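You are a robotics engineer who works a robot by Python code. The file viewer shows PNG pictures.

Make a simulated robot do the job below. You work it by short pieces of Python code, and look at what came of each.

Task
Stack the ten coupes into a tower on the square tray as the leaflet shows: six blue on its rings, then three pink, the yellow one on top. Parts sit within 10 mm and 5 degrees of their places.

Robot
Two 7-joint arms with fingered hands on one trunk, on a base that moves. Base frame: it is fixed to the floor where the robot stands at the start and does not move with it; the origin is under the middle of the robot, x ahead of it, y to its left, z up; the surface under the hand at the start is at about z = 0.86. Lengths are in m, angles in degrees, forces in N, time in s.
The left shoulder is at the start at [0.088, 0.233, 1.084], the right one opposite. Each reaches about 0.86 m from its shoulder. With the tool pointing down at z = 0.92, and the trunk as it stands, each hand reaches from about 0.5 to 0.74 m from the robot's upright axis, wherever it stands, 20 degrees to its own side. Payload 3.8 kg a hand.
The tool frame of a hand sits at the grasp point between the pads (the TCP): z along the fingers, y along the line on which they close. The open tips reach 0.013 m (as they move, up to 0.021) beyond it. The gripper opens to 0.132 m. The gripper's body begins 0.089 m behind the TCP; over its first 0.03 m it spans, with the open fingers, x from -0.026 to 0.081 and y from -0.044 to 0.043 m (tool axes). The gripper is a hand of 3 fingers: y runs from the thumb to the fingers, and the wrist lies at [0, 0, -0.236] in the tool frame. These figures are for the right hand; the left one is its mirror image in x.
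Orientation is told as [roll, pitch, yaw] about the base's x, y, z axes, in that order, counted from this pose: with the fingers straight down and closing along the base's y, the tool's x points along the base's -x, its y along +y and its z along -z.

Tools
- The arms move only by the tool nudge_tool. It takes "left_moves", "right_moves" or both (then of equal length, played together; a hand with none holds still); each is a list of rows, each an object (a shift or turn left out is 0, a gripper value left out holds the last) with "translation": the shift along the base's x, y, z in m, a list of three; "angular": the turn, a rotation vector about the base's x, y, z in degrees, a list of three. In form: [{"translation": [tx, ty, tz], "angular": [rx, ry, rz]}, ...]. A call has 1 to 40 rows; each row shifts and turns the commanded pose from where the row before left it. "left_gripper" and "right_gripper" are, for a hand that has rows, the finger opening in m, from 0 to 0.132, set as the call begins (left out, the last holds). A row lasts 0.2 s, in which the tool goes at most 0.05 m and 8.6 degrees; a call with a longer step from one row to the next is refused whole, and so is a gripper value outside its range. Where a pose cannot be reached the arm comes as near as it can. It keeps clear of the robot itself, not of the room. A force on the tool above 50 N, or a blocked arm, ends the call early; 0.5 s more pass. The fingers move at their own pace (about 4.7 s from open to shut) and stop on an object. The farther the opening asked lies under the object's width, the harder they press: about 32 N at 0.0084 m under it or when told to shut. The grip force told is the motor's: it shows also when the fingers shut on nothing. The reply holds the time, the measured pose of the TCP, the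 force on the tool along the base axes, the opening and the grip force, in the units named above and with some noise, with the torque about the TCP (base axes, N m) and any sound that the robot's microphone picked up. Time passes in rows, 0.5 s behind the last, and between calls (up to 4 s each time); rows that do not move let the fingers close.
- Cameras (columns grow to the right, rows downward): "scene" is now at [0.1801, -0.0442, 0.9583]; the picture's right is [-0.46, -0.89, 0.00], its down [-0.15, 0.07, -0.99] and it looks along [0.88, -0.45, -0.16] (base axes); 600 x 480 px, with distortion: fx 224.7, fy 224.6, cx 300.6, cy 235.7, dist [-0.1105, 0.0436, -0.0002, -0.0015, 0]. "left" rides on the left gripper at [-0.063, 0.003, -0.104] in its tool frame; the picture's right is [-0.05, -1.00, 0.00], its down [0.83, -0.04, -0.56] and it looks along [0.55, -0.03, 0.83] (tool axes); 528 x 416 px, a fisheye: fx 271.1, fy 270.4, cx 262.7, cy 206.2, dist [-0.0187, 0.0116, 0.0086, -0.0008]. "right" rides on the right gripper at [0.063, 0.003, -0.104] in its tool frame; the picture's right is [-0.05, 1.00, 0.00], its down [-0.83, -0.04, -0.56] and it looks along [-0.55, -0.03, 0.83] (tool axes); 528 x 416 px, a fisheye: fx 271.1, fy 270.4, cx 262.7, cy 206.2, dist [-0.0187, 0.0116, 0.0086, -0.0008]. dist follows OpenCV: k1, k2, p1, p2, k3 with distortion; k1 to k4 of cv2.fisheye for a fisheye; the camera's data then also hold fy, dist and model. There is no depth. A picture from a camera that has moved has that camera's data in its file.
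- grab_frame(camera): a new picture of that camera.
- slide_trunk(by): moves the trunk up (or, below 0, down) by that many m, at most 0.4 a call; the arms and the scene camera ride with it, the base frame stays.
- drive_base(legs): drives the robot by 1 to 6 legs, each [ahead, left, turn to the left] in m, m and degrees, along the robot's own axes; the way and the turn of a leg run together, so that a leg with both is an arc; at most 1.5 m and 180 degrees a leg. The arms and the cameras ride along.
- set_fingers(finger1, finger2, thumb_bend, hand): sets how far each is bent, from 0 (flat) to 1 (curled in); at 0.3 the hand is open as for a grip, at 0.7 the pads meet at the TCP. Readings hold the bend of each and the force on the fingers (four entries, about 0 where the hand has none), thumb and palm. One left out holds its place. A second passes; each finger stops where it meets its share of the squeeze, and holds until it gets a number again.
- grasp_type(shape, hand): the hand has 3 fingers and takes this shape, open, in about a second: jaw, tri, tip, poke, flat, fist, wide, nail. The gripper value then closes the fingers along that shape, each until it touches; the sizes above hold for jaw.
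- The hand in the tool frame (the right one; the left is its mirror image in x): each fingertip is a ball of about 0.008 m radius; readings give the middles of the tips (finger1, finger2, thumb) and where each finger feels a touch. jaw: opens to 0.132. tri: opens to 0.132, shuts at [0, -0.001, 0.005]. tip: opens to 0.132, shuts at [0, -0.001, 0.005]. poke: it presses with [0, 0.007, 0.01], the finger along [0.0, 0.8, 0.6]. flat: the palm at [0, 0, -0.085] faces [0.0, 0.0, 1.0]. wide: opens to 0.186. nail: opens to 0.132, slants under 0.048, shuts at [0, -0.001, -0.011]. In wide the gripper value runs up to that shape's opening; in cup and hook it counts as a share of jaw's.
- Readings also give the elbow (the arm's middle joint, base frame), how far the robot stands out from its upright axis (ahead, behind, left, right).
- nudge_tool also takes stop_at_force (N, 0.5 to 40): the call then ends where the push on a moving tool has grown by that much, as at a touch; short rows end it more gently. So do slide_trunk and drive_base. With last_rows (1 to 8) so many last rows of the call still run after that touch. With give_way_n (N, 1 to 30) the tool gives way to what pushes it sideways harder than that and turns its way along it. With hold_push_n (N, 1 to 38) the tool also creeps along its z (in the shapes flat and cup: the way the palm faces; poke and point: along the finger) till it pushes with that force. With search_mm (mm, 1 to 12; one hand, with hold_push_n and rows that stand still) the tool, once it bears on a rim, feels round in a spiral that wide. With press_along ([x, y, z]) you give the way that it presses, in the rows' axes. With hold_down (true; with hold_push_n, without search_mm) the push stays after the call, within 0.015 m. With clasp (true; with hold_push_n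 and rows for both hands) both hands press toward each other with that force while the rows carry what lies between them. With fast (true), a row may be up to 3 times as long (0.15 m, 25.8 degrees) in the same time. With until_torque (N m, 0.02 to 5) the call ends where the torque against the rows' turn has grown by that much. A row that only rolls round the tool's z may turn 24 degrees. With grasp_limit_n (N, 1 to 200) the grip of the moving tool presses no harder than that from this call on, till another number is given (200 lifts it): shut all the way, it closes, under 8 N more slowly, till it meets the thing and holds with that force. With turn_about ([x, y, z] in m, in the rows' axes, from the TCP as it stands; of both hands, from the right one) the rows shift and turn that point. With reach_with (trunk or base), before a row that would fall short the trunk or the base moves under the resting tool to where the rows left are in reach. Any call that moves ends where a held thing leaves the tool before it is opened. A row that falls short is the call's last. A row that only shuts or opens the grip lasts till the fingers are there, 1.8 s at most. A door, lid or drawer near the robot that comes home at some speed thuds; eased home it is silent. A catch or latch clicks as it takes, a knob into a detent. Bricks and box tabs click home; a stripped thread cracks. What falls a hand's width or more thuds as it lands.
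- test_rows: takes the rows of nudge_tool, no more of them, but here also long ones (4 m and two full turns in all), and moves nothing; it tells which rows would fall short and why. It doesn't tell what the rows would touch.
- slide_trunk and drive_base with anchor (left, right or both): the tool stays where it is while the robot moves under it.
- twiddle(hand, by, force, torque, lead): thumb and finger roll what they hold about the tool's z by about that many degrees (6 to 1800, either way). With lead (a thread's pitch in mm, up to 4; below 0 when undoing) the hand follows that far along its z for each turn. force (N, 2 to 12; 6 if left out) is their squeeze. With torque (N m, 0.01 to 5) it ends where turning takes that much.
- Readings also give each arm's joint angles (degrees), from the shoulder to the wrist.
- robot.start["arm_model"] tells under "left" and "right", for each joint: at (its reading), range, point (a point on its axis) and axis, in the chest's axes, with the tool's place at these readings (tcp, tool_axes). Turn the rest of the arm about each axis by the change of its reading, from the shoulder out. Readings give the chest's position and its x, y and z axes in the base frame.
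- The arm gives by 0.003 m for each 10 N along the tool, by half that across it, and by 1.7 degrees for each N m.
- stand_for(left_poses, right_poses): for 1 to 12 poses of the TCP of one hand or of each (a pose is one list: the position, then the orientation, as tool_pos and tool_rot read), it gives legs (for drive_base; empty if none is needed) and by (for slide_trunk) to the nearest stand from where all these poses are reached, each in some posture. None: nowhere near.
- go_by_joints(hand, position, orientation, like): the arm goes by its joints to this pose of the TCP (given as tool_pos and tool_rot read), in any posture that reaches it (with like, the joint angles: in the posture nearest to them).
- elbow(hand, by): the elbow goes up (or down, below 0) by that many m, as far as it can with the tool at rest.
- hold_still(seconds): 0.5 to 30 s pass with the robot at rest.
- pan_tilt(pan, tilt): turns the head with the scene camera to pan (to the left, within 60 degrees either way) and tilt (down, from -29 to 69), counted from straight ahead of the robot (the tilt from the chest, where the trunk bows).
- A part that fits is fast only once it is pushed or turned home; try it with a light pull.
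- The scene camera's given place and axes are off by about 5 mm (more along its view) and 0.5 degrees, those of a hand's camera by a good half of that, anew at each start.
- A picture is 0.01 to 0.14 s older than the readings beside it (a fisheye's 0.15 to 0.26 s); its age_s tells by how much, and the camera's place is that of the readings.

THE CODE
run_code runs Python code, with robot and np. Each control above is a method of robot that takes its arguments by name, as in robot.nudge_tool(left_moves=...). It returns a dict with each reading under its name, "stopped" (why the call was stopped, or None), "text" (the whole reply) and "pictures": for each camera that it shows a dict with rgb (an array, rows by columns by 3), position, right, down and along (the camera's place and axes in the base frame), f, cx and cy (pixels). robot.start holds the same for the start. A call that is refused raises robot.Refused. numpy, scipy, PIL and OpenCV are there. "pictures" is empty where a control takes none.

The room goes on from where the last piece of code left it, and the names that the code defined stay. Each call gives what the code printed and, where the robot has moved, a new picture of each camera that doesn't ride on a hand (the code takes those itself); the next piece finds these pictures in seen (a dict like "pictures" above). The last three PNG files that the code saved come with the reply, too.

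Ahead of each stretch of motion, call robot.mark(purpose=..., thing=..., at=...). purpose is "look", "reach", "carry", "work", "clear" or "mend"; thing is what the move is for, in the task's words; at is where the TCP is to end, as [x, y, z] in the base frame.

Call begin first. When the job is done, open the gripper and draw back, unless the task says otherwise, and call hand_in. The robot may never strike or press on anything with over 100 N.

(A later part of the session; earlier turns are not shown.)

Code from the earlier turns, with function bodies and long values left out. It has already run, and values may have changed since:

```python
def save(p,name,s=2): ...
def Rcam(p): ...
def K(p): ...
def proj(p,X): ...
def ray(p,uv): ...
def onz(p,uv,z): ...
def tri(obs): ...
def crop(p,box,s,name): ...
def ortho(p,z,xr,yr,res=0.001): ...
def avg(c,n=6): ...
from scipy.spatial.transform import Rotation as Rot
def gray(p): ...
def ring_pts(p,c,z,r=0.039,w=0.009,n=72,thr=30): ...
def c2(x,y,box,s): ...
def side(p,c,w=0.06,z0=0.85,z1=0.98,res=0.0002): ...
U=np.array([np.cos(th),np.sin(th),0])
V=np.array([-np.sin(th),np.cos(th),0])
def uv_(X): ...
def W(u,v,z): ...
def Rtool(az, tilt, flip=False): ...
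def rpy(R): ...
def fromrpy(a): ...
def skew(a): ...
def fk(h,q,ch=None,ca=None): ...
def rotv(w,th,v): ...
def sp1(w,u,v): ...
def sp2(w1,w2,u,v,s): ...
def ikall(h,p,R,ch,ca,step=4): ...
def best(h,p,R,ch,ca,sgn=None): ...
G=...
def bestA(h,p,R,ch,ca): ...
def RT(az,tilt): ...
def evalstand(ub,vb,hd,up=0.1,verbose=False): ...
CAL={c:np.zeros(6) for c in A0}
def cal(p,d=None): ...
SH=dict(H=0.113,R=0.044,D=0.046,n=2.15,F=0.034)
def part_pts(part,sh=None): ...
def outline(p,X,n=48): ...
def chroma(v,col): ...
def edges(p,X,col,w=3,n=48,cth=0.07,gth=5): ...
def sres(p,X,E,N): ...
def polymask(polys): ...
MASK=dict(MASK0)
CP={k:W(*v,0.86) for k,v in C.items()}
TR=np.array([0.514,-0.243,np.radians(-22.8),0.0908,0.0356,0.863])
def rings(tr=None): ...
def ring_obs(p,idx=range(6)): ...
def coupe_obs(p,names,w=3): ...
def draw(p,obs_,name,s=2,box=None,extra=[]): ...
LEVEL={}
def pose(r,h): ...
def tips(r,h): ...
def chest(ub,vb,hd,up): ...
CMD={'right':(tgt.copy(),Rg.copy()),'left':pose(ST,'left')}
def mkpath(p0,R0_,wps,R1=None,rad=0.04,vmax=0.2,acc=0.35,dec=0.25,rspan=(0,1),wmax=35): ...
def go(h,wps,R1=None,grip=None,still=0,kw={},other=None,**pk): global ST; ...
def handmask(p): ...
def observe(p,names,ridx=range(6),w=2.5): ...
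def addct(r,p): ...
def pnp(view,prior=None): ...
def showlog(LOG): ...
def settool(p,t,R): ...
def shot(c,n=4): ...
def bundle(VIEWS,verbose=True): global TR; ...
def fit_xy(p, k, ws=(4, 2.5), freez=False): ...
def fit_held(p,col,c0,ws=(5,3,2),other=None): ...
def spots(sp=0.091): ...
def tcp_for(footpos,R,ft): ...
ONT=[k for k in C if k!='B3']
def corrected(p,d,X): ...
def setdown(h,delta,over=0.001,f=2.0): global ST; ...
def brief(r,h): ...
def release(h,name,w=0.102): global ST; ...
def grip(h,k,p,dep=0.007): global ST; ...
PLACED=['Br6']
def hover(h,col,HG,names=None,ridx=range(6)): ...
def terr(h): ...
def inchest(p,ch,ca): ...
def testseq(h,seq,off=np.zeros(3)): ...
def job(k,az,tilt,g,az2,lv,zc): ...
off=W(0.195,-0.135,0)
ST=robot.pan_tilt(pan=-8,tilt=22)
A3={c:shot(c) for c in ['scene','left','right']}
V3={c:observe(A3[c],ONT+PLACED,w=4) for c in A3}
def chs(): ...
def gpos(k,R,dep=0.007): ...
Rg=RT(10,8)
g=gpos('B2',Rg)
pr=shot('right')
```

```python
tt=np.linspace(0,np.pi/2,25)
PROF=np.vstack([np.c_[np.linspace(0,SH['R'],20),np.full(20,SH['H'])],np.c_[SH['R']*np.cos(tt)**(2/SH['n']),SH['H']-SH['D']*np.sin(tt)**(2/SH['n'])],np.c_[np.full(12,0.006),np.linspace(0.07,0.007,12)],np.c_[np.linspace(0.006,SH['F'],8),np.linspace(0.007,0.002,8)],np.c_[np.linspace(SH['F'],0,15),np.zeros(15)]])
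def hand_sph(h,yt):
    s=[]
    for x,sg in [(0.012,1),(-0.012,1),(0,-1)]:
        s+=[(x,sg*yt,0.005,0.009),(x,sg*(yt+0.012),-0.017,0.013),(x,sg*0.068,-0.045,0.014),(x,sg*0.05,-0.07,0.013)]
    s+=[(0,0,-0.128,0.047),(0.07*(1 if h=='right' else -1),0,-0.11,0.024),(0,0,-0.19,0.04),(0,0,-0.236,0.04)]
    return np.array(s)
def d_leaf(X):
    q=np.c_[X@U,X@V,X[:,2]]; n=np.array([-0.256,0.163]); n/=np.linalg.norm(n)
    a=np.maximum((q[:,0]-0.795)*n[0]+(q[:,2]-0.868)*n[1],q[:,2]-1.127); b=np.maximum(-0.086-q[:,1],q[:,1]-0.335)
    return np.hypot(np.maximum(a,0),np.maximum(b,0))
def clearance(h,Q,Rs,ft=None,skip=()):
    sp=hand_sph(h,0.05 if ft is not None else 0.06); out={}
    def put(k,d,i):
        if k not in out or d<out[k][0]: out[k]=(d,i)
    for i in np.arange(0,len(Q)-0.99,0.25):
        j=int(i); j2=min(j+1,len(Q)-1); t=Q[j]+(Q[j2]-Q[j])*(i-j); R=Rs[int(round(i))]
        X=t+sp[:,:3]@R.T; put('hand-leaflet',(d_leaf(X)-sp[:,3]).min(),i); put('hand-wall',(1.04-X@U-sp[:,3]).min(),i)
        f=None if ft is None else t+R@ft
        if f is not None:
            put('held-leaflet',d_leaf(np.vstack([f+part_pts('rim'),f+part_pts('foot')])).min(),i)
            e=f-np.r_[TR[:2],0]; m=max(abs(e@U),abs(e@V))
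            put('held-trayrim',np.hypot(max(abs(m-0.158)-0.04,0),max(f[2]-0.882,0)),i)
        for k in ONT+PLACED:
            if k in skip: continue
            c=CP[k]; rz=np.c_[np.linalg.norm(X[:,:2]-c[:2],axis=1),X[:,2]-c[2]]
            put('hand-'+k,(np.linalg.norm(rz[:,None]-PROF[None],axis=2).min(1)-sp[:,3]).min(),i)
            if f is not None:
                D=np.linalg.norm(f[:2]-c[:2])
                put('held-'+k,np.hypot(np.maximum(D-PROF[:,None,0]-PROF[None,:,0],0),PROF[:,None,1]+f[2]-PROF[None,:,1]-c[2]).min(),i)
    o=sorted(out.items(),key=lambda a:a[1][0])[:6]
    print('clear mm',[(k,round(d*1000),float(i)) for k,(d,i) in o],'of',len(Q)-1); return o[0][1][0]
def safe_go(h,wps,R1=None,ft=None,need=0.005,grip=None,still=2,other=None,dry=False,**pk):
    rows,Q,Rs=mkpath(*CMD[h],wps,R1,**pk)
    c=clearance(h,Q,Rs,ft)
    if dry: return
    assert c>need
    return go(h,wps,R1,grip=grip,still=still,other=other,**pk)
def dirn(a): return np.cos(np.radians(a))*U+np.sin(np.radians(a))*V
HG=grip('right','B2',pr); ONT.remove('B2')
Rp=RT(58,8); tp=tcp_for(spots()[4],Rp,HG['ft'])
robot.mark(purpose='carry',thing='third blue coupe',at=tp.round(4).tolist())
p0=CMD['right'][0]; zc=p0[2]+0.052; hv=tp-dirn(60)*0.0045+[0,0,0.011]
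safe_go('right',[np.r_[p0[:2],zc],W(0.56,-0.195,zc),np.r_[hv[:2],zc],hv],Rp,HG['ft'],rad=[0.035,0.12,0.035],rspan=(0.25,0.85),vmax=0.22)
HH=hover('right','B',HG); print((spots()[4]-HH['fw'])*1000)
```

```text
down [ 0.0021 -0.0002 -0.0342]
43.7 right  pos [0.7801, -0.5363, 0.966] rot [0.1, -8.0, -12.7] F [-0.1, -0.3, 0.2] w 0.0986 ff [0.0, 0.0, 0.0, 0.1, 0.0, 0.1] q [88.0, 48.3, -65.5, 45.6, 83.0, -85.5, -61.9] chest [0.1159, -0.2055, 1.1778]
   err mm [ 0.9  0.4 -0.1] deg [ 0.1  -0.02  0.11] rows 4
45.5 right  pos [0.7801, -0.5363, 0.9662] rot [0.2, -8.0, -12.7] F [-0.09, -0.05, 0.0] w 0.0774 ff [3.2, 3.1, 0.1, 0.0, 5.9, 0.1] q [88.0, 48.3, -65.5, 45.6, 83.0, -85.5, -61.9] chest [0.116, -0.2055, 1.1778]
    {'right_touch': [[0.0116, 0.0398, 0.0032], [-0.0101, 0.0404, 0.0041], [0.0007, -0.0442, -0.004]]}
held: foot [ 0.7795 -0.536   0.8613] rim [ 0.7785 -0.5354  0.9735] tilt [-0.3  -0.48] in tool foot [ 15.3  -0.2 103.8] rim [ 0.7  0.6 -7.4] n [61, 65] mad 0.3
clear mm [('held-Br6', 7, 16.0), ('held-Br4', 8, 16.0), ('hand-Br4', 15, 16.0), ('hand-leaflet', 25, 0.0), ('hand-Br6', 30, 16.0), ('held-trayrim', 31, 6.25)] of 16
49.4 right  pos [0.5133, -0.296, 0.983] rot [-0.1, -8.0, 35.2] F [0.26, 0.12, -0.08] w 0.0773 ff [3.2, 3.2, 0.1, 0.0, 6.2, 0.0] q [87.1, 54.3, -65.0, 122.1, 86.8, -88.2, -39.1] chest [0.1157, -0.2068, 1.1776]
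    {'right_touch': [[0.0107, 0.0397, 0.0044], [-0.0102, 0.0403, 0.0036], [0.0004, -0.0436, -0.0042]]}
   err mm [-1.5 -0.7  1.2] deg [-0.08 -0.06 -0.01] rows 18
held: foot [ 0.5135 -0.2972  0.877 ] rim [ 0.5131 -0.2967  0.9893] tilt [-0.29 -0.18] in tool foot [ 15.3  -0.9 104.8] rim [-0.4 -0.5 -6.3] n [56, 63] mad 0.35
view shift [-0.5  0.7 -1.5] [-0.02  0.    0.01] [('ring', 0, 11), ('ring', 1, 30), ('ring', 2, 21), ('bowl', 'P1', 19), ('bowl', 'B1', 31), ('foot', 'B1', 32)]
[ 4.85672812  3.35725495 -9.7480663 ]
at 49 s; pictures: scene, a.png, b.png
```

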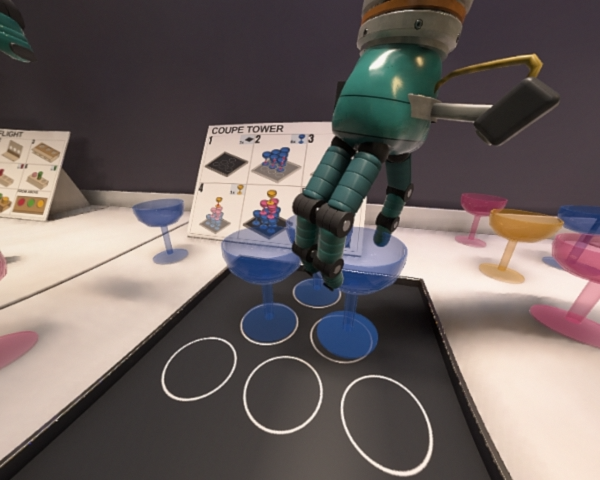

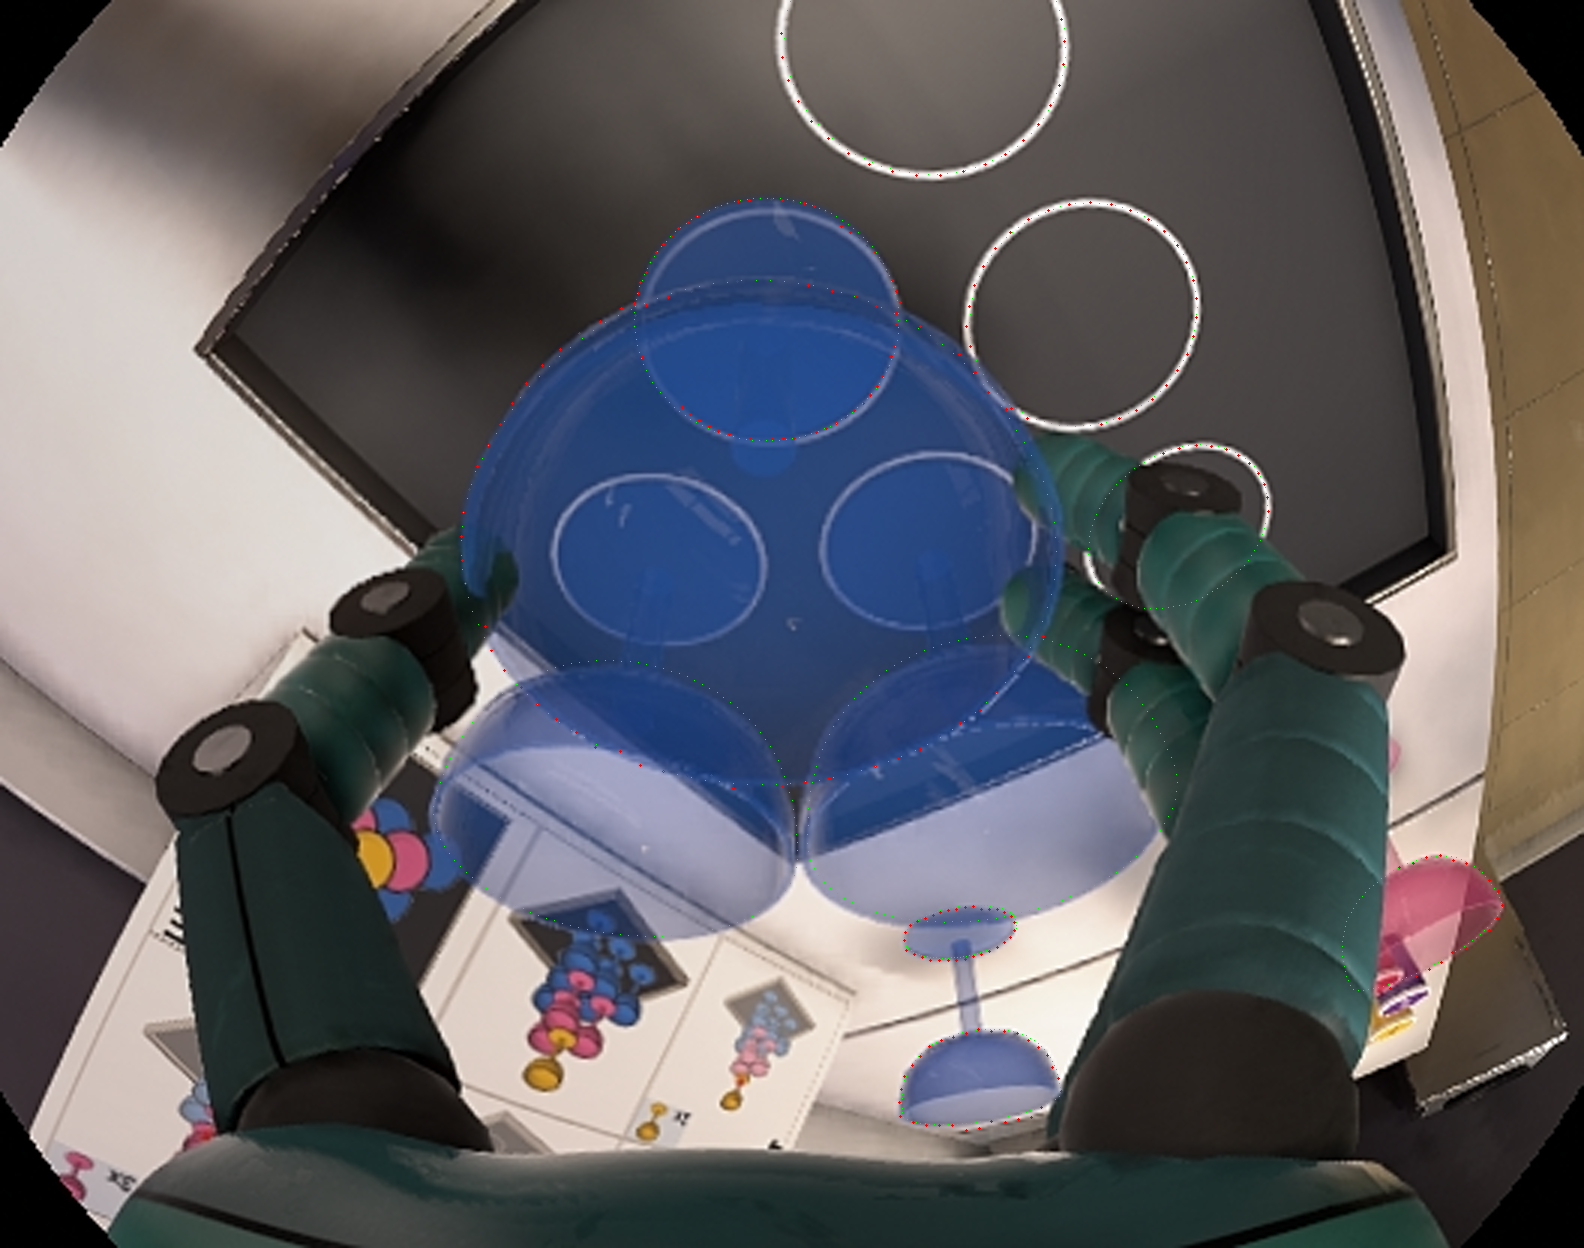

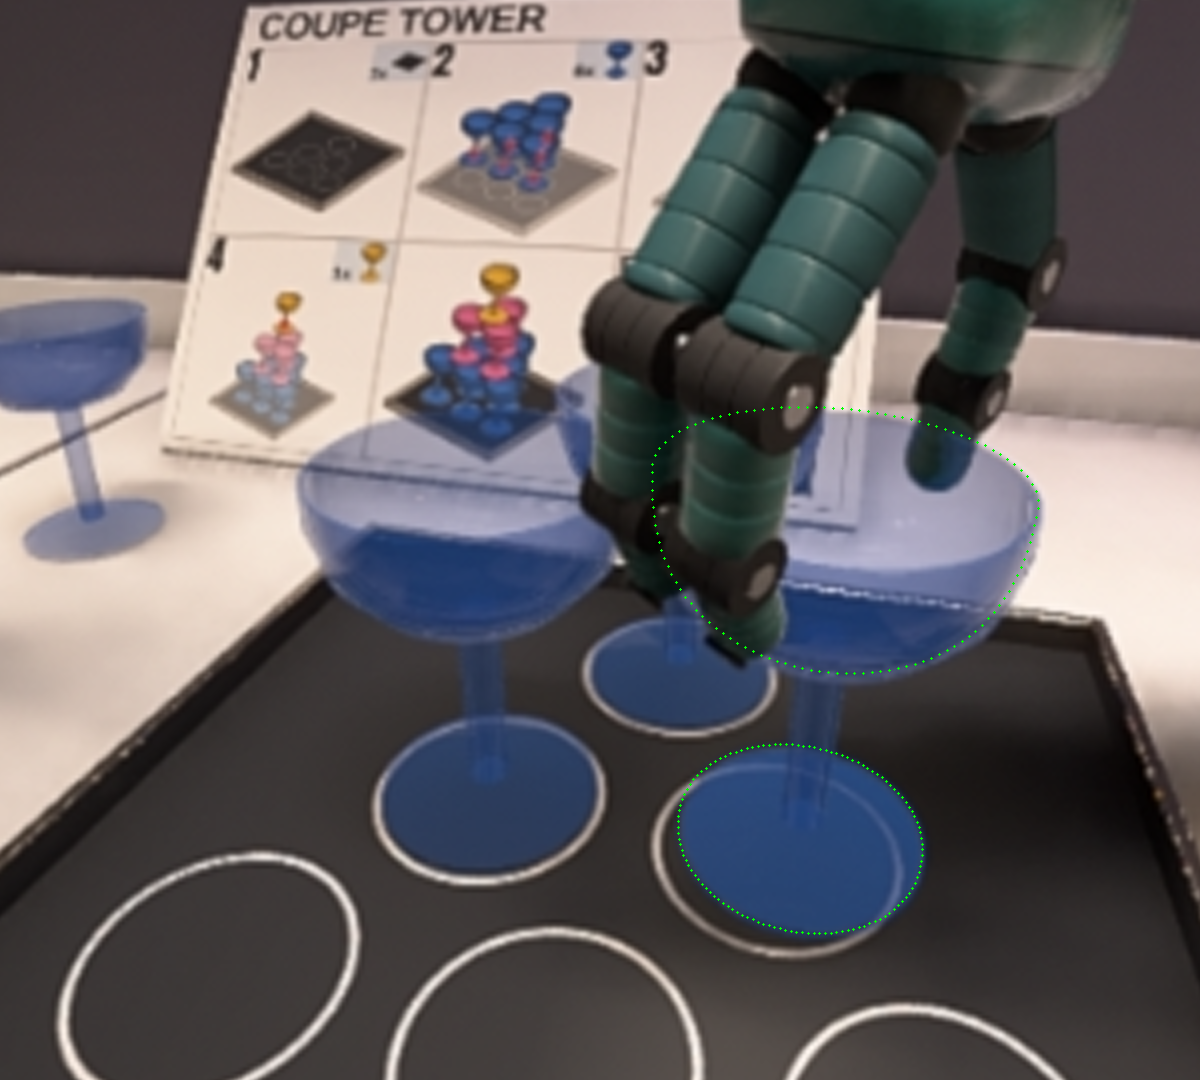

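```python
def place(h,col,name,key,target,lv,tol=0.0025,names=None,ridx=range(6)):
    global HH
    setdown(h,target-HH['fw']+terr(h))
    touched=bool(ST['stopped']) or ST.get(h+'_mean force',[0,0,-1])[2]>0.2
    HH=hover(h,col,HG,names,ridx); e=HH['fw']-target; print('placed err',(e*1000).round(1),touched)
    assert touched and np.linalg.norm(e[:2])<tol and abs(e[2])<0.002
    CP[key]=np.r_[(HH['fw'][:2]+HH['rw'][:2])/2,target[2]]; LEVEL[key]=lv; PLACED.append(key)
    release(h,name)
place('right','B','third blue coupe','Br5',spots()[4]-dirn(40)*0.0008,0)
Rg=RT(30,0); g=gpos('B4',Rg); p0=CMD['right'][0]
robot.mark(purpose='reach',thing='fourth blue coupe',at=g.round(4).tolist())
safe_go('right',[np.r_[p0[:2],1.05],np.r_[g[:2],1.05],g+[0,0,0.035]],Rg,rad=0.045,rspan=(0.15,0.9),need=0.003,vmax=0.24)
pr=shot('right'); print(fit_xy(pr,'B4'),CP['B4']); draw(*observe(pr,ONT),'c.png',2)
```

```text
51.5 right STOP stopped in row 8 (right hand): the force on the tool changed by as muc pos [0.5172, -0.2934, 0.9719] rot [0.0, -8.0, 35.2] F [0.58, -0.51, 1.63] w 0.0773 ff [3.1, 3.1, 0.1, 0.0, 6.2, 0.0] q [86.3, 53.3, -65.8, 121.2, 85.3, -87.6, -39.3] chest [0.1156, -0.2068, 1.1775]
    {'right_touch': [[0.0115, 0.0404, 0.0043], [-0.0102, 0.0397, 0.0046], [0.0009, -0.0444, -0.0038]]}
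   moved [  3.9   2.6 -11.1] asked [ 2.9  2.6 -9.7]
held: foot [ 0.5174 -0.2946  0.867 ] rim [ 0.5155 -0.2942  0.9792] tilt [-0.22 -0.98] in tool foot [ 15.1  -1.1 103.8] rim [ 0.8  0.3 -7.5] n [53, 70] mad 0.26
view shift [-0.9  1.4 -0.5] [ 0.01 -0.05  0.  ] [('ring', 0, 11), ('ring', 1, 32), ('ring', 2, 20), ('bowl', 'P1', 22), ('bowl', 'B1', 31), ('foot', 'B1', 32)]
placed err [-0.7  0.   0.6] True
53.0 right  pos [0.5172, -0.2933, 0.9718] rot [-0.1, -8.0, 35.2] F [0.06, -0.09, 0.17] w 0.1019 ff [0.1, 0.0, 0.1, 0.0, 0.1, 0.1] q [86.3, 53.3, -65.8, 121.2, 85.3, -87.6, -39.3] chest [0.1157, -0.2068, 1.1776]
clear mm [('hand-Br5', 7, 1.25), ('hand-Br4', 12, 0.75), ('hand-B4', 19, 15.0), ('hand-Br6', 28, 1.25), ('hand-P2', 53, 15.0), ('hand-Y', 120, 8.25)] of 15
56.4 right  pos [0.4028, -0.7121, 1.0012] rot [-0.1, -0.1, 7.1] F [0.19, -0.19, -0.21] w 0.1021 ff [0.0, 0.1, 0.0, 0.1, 0.0, 0.0] q [65.4, 124.4, -69.9, 119.0, 109.7, -71.5, -86.3] chest [0.1151, -0.206, 1.1788]
   err mm [-1.  -1.4  0.8] deg [-0.09 -0.11 -0.1 ] rows 17
[ 0.40454385 -0.71185126  0.86015318] [ 0.40376758 -0.7106727   0.86015318]
at 56 s; pictures: scene, a.png, b.png, c.png
```

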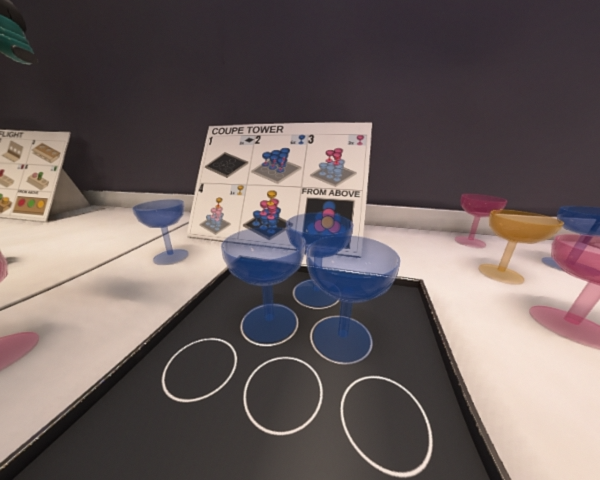

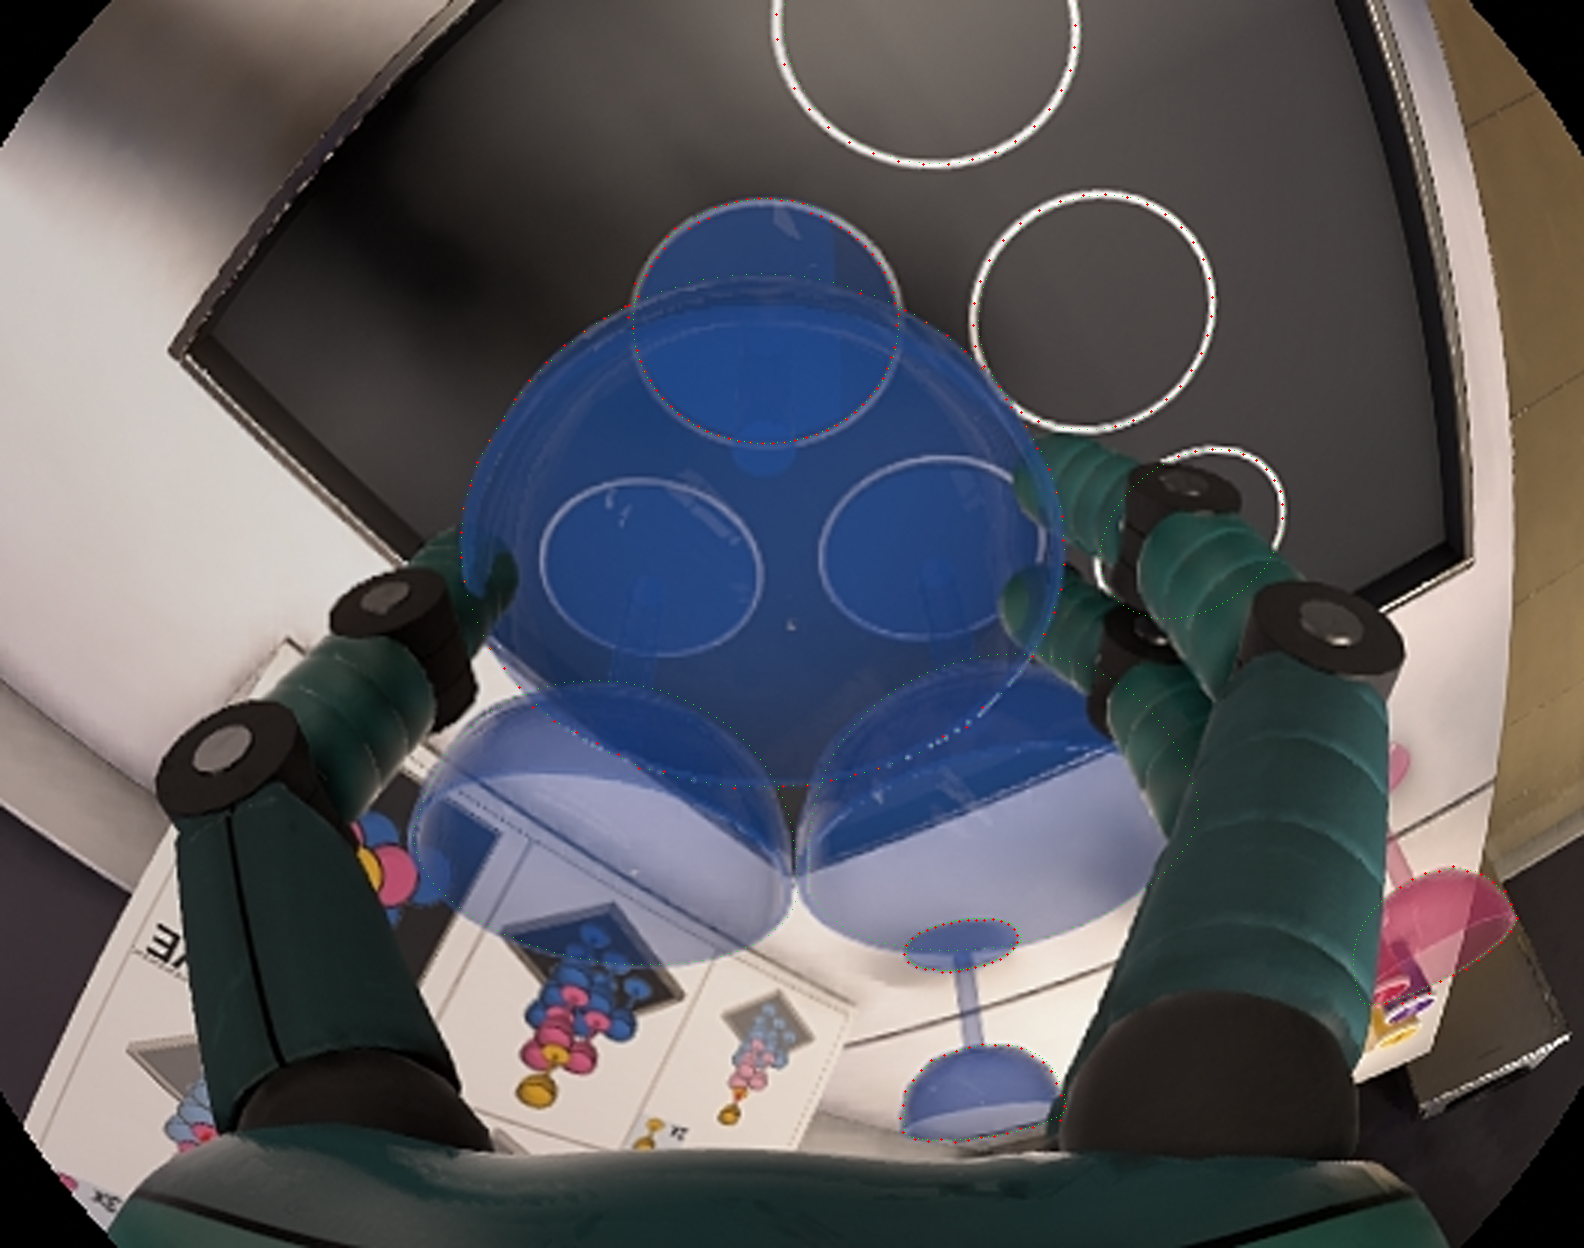

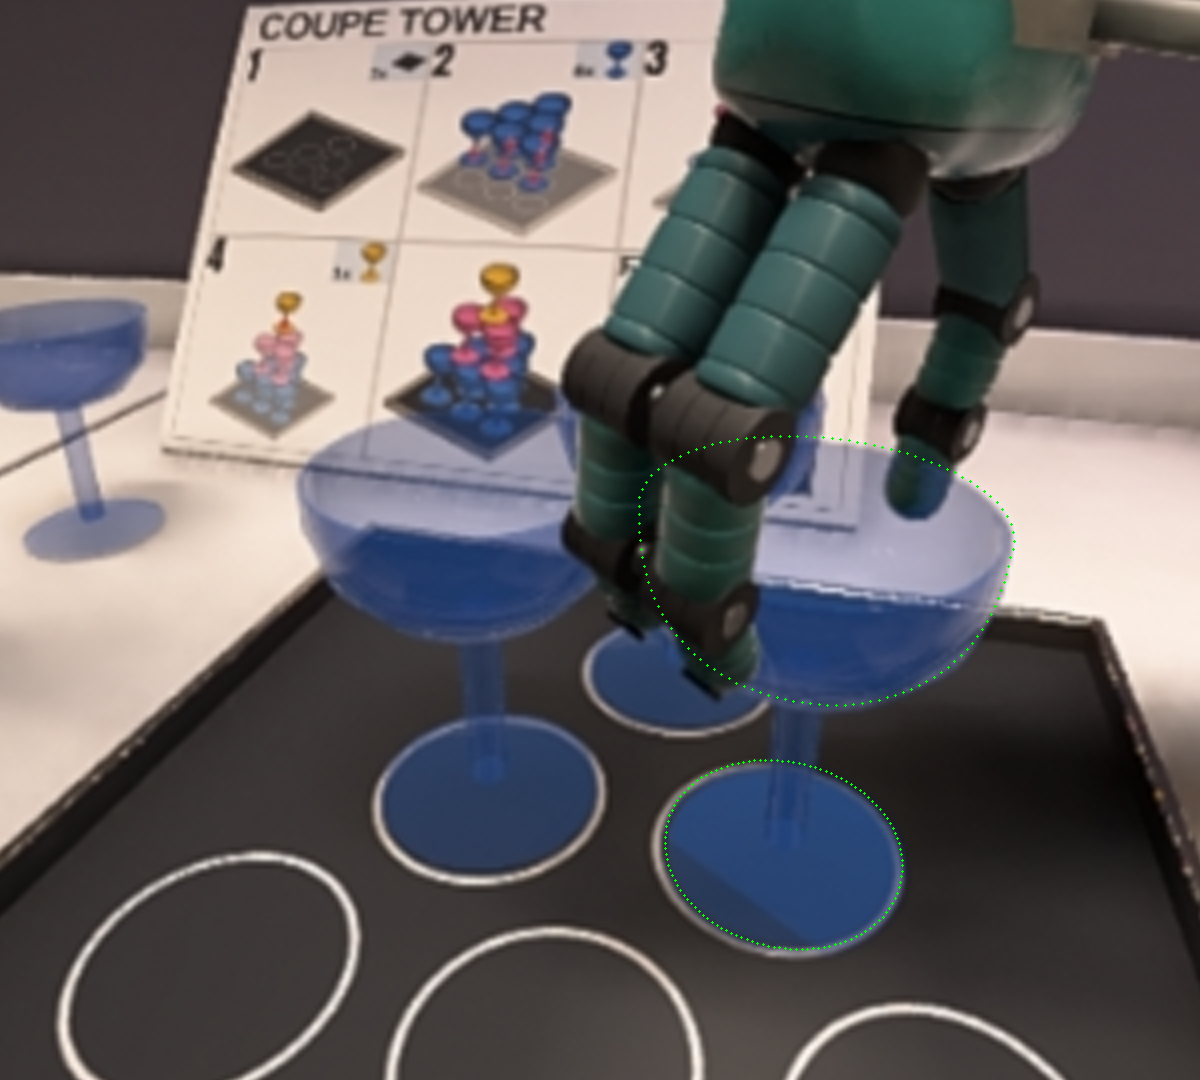

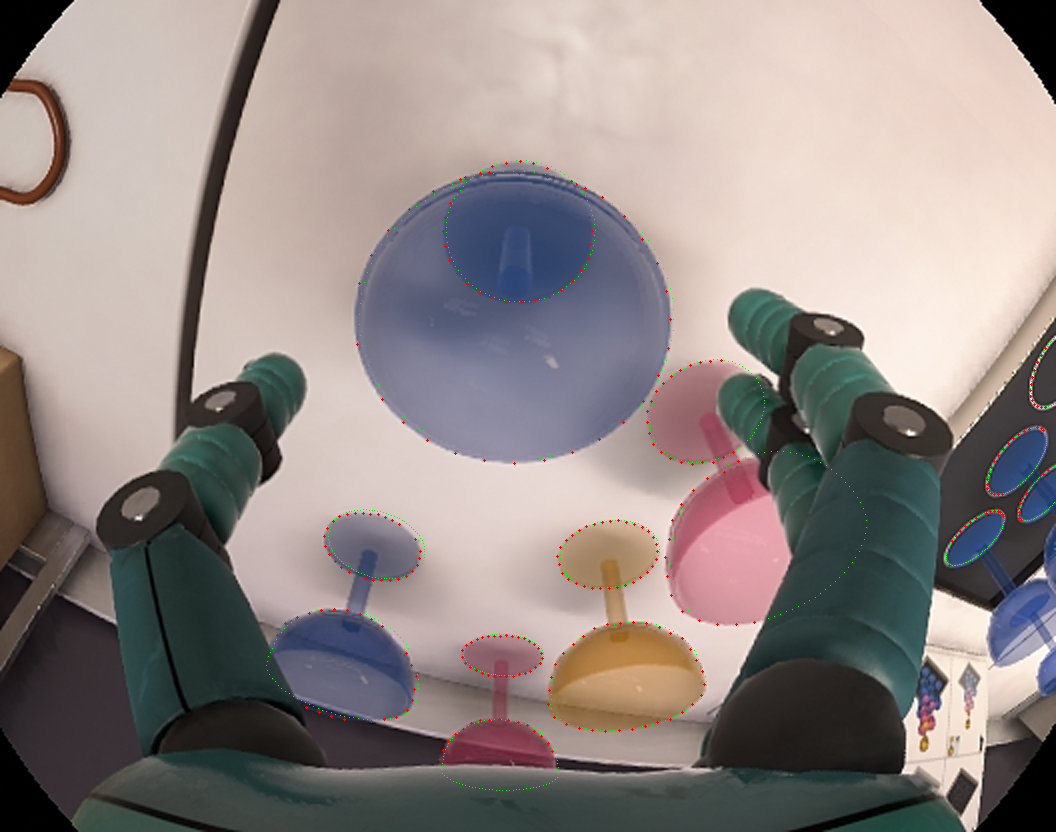

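```python
def tower_check(keys,name='c.png'):
    ps=shot('scene',6); MASK['scene']=handmask(ps)
    v=(ps,ring_obs(ps)+coupe_obs(ps,ONT,3)); d=pnp(v,(0.003,0.003))
    q=cal(ps,d); q['cam']='fix'; CAL['fix']=np.zeros(6); out={}
    for k in keys: out[k]=fit_xy(q,k,ws=(3,2)); print(k,'vs map',((out[k]-CP[k])*1000).round(1)[:2])
    draw(*observe(q,keys),name,2); return out
tower_check(PLACED)
HG=grip('right','B4',pr); ONT.remove('B4')
T2=spots()[1]-U*0.0013
Rp=RT(3,0); tp=tcp_for(T2,Rp,HG['ft'])
robot.mark(purpose='carry',thing='fourth blue coupe',at=tp.round(4).tolist())
p0=CMD['right'][0]; zc=1.025; hv=tp-U*0.0045+[0,0,0.011]
safe_go('right',[np.r_[p0[:2],zc],W(0.507,-0.16,zc),np.r_[hv[:2],zc],hv],Rp,HG['ft'],rad=[0.035,0.1,0.035],rspan=(0.55,0.92),vmax=0.2)
HH=hover('right','B',HG); print((T2-HH['fw'])*1000)
```

```text
Br6 vs map [ 0.9 -0.2]
Br4 vs map [ 1.1 -0.1]
Br5 vs map [ 1.9 -0.1]
down [ 0.0017  0.0003 -0.0358]
57.6 right  pos [0.4039, -0.7115, 0.9644] rot [-0.1, -0.1, 7.1] F [0.3, 0.0, -0.6] w 0.1021 ff [0.1, 0.0, 0.0, 0.0, 0.0, 0.0] q [62.5, 121.8, -72.8, 119.4, 106.4, -65.9, -84.9] chest [0.1151, -0.206, 1.1788]
   err mm [-1.6 -1.1 -0.1] deg [-0.09 -0.11 -0.1 ] rows 4
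59.5 right  pos [0.4038, -0.7115, 0.9647] rot [-0.1, -0.1, 7.1] F [-0.01, -0.04, -0.24] w 0.0774 ff [3.2, 3.1, 0.1, 0.1, 5.9, 0.0] q [62.5, 121.8, -72.8, 119.4, 106.4, -65.9, -84.9] chest [0.1151, -0.206, 1.1788]
    {'right_touch': [[0.0105, 0.0398, 0.0043], [-0.0113, 0.04, 0.0039], [-0.0008, -0.0442, -0.0038]]}
held: foot [ 0.4033 -0.7115  0.8607] rim [ 0.4026 -0.7111  0.9729] tilt [-0.22 -0.35] in tool foot [  0.7   0.2 104. ] rim [ 1.1  0.5 -8.2] n [65, 70] mad 0.31
clear mm [('held-Br5', 8, 18.0), ('held-Br4', 9, 18.0), ('hand-Br4', 22, 17.75), ('hand-Br5', 26, 17.75), ('held-P2', 29, 5.5), ('held-trayrim', 39, 10.5)] of 18
63.6 right  pos [0.4585, -0.2185, 0.9818] rot [-0.1, -0.2, -19.8] F [0.05, 0.5, -0.52] w 0.0772 ff [3.2, 3.2, 0.0, 0.1, 6.2, 0.1] q [95.6, 38.1, -70.1, 117.2, 93.6, -91.4, 28.8] chest [0.1158, -0.2067, 1.1783]
    {'right_touch': [[0.0103, 0.0392, 0.004], [-0.0107, 0.0398, 0.0046], [-0.0011, -0.0431, -0.0042]]}
   err mm [0.2 0.3 0.9] deg [-0.16 -0.15 -0.  ] rows 20
held: foot [ 0.4581 -0.2189  0.8777] rim [ 0.4576 -0.2178  0.9899] tilt [-0.53 -0.22] in tool foot [  0.6  -0.3 104.1] rim [ 1.   0.3 -8.1] n [64, 66] mad 0.49
view shift [-1.9 -0.3 -0.5] [ 0.16 -0.02  0.04] [('ring', 0, 20), ('ring', 2, 24), ('bowl', 'P2', 21), ('foot', 'P2', 23), ('bowl', 'Y', 15), ('bowl', 'B6', 32), ('foot', 'B6', 23), ('bowl', 'B1', 30), ('foot', 'B1', 13)]
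[  6.29253046  -1.1013452  -11.18721795]
at 64 s; pictures: scene, c.png, a.png, b.png
```

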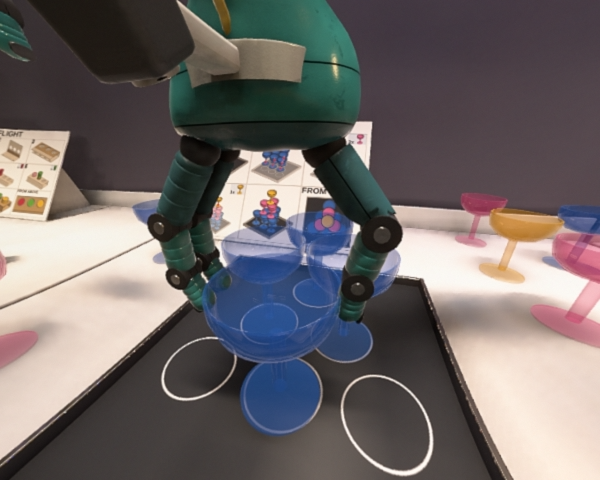

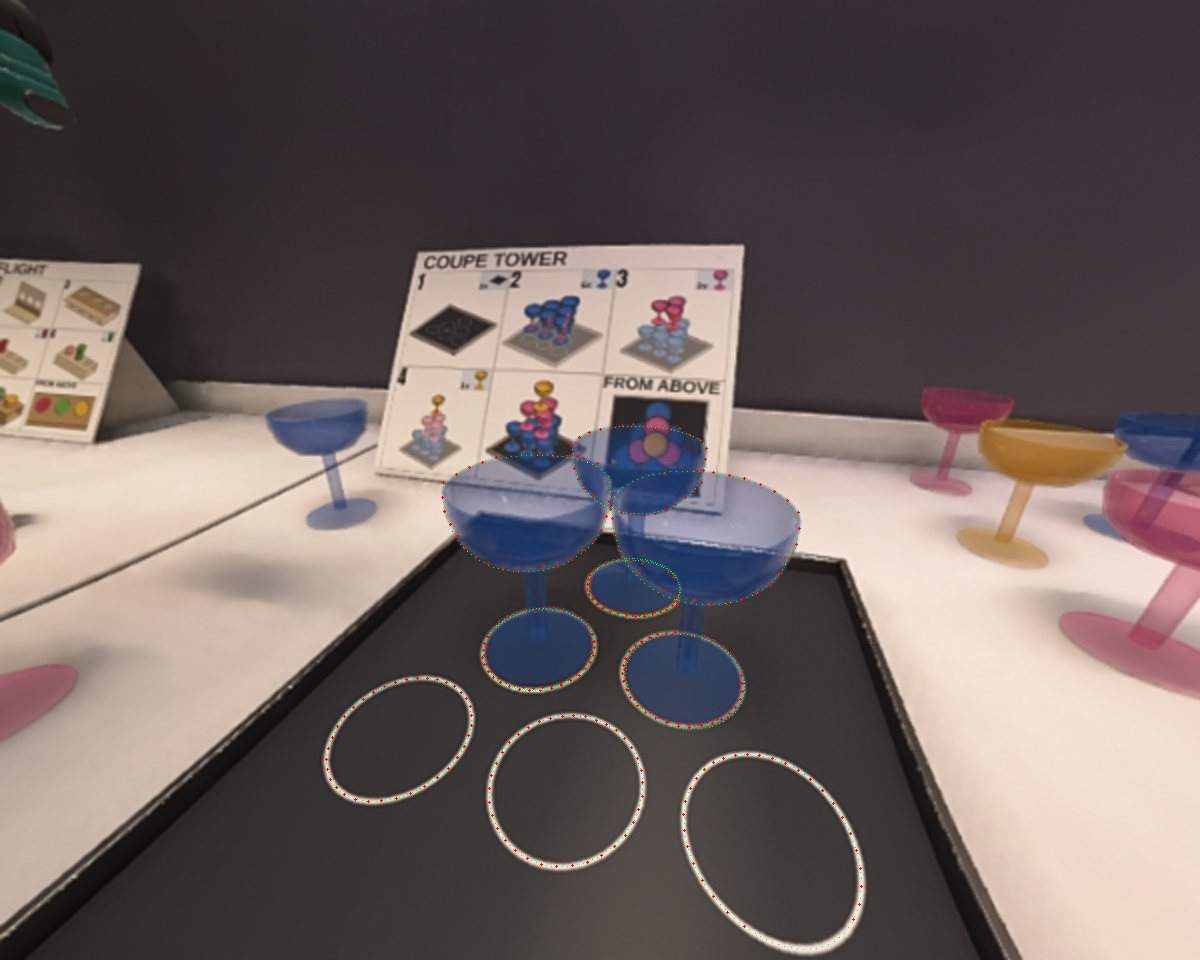

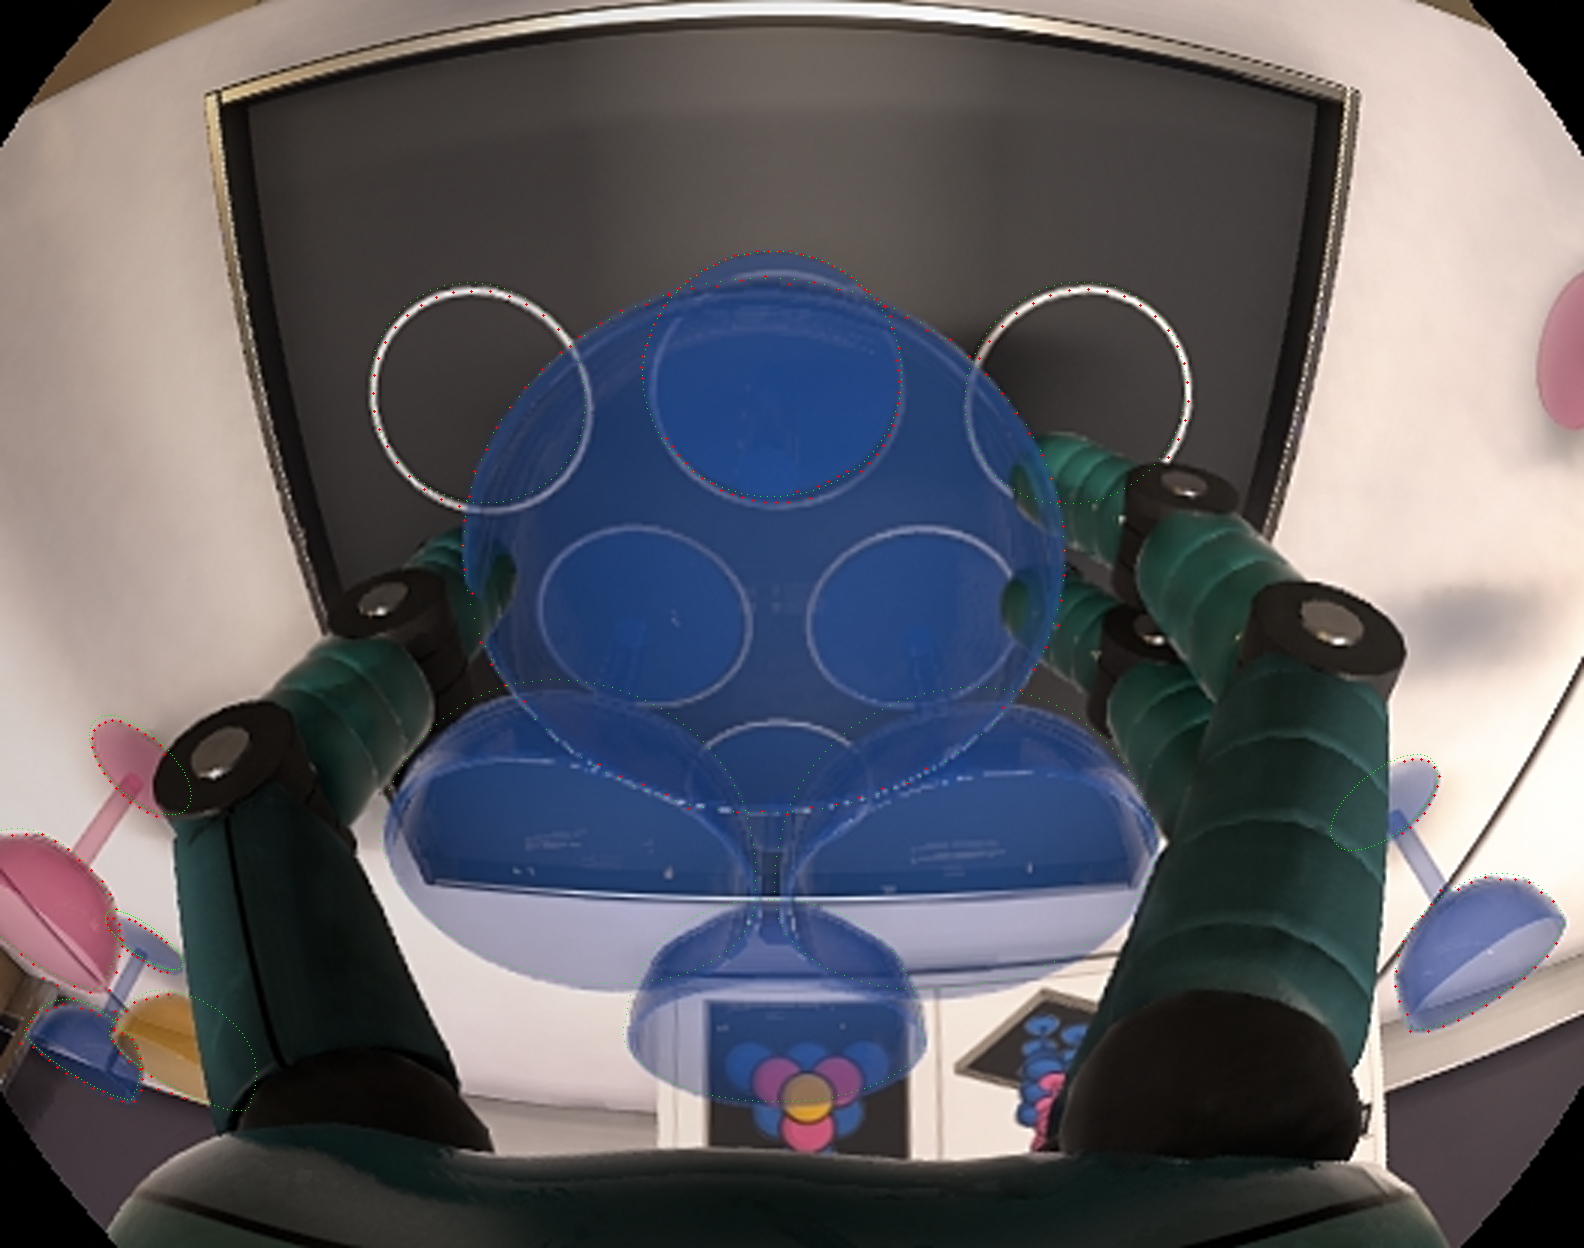

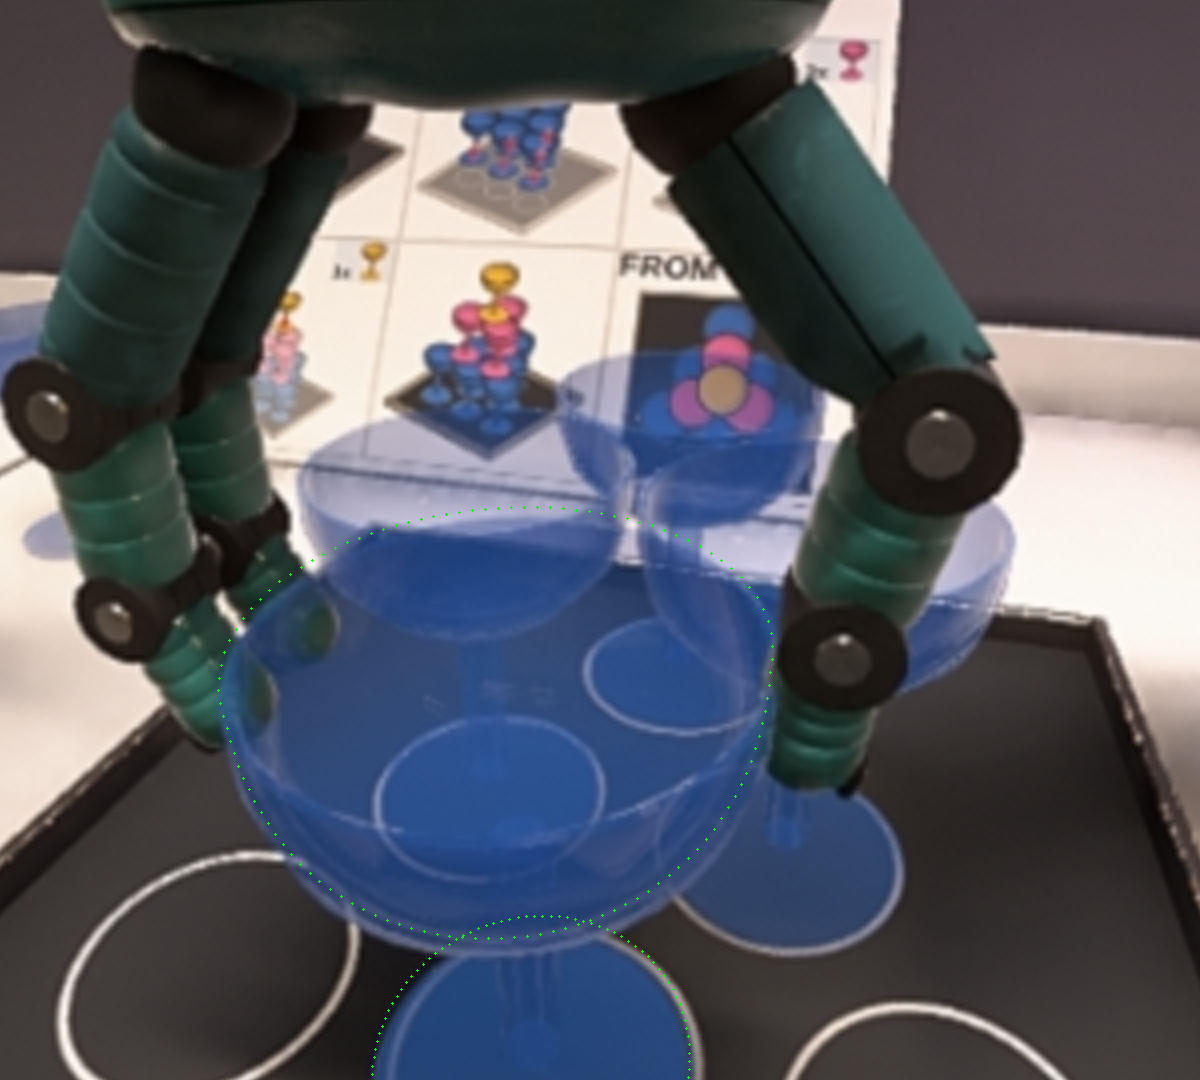

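```python
for k in ['Br4','Br5']: CP[k]=CP[k]+[0.0008,0,0]
place('right','B','fourth blue coupe','Br2',T2,0)
Rg=RT(5,4); g=gpos('B6',Rg); p0=CMD['right'][0]
RgL=RT(-10,5); gL=gpos('B1',RgL)
oth=dict(wps=[gL+[0,0,0.08],gL+[0,0,0.035]],R1=RgL,grip=0.102,pk=dict(vmax=0.12))
safe_go('left',oth['wps'],RgL,dry=True)
robot.mark(purpose='reach',thing='fifth and sixth blue coupes',at=g.round(4).tolist())
safe_go('right',[np.r_[p0[:2],1.05],np.r_[g[:2],1.05],g+[0,0,0.035]],Rg,rad=0.045,rspan=(0.15,0.9),need=0.003,vmax=0.24,other=oth)
pr=shot('right'); print(fit_xy(pr,'B6'),CP['B6']); draw(*observe(pr,ONT),'b.png',2)
pl=shot('left'); print(fit_xy(pl,'B1'),CP['B1']); draw(*observe(pl,ONT),'c.png',2)
```

```text
65.9 right STOP stopped in row 9 (right hand): the force on the tool changed by as muc pos [0.4632, -0.2195, 0.9709] rot [-0.1, -0.2, -19.8] F [-0.63, -0.6, 1.99] w 0.0771 ff [3.1, 3.1, 0.0, 0.0, 6.3, 0.1] q [94.5, 38.0, -70.9, 116.4, 92.1, -90.7, 27.6] chest [0.1157, -0.2068, 1.1783]
    {'right_touch': [[0.0099, 0.039, 0.0034], [-0.0112, 0.0403, 0.0039], [-0.0015, -0.0442, -0.0042]]}
   moved [  4.7  -1.  -10.9] asked [  6.4  -0.9 -11.2]
held: foot [ 0.4641 -0.2212  0.866 ] rim [ 0.4624 -0.2188  0.9782] tilt [-1.22 -0.89] in tool foot [ -1.1  -1.1 104.9] rim [ 1.   0.3 -7.3] n [61, 71] mad 0.37
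view shift [-0.6  0.3 -0.5] [0.17 0.04 0.04] [('ring', 0, 20), ('ring', 1, 8), ('ring', 2, 25), ('bowl', 'P2', 18), ('foot', 'P2', 26), ('bowl', 'Y', 18), ('bowl', 'B6', 29), ('foot', 'B6', 32), ('bowl', 'B1', 28), ('foot', 'B1', 15)]
placed err [ 1.1 -0.5 -0.5] True
67.4 right  pos [0.4632, -0.2194, 0.9707] rot [-0.1, -0.2, -19.8] F [-0.09, -0.07, 0.18] w 0.1014 ff [0.0, 0.0, 0.0, 0.0, 0.0, 0.1] q [94.5, 38.0, -70.9, 116.3, 92.1, -90.8, 27.6] chest [0.1157, -0.2068, 1.1783]
clear mm [('hand-B1', 19, 10.0), ('hand-leaflet', 113, 10.0), ('hand-P1', 158, 3.25), ('hand-Br4', 173, 10.0), ('hand-Br6', 194, 10.0), ('hand-Br2', 244, 3.5)] of 10
clear mm [('hand-Br2', 7, 1.25), ('hand-Br4', 18, 1.25), ('hand-B6', 19, 19.0), ('hand-Br5', 21, 0.0), ('hand-Y', 50, 19.0), ('hand-P3', 63, 19.0)] of 19
71.6 left  pos [0.7673, -0.0071, 1.0003] rot [0.1, -5.1, -32.5] F [0.29, -0.24, -0.01] w 0.0996 ff [0.0, 0.0, 0.0, 0.1, 0.0, 0.1] q [97.9, 40.3, -76.1, 46.7, -84.1, 87.0, -95.8] chest [0.1158, -0.2068, 1.1783]
71.6 right  pos [0.6182, -0.7942, 1.0029] rot [-0.2, -3.9, -17.7] F [0.12, -0.05, -0.8] w 0.102 ff [0.1, 0.0, 0.0, 0.0, 0.1, 0.0] q [74.2, 84.6, -61.5, 60.4, 95.1, -88.7, -78.5] chest [0.1158, -0.2068, 1.1783]
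   err mm [-1.8  1.5  2.5] deg [-0.16  0.16  0.09] rows 21
[ 0.6228282  -0.7969374   0.86015318] [ 0.62026724 -0.79583636  0.86015318]
[ 0.76821582 -0.00611009  0.86015318] [ 0.76769899 -0.00672755  0.86015318]
at 72 s; pictures: scene, a.png, b.png, c.png
```

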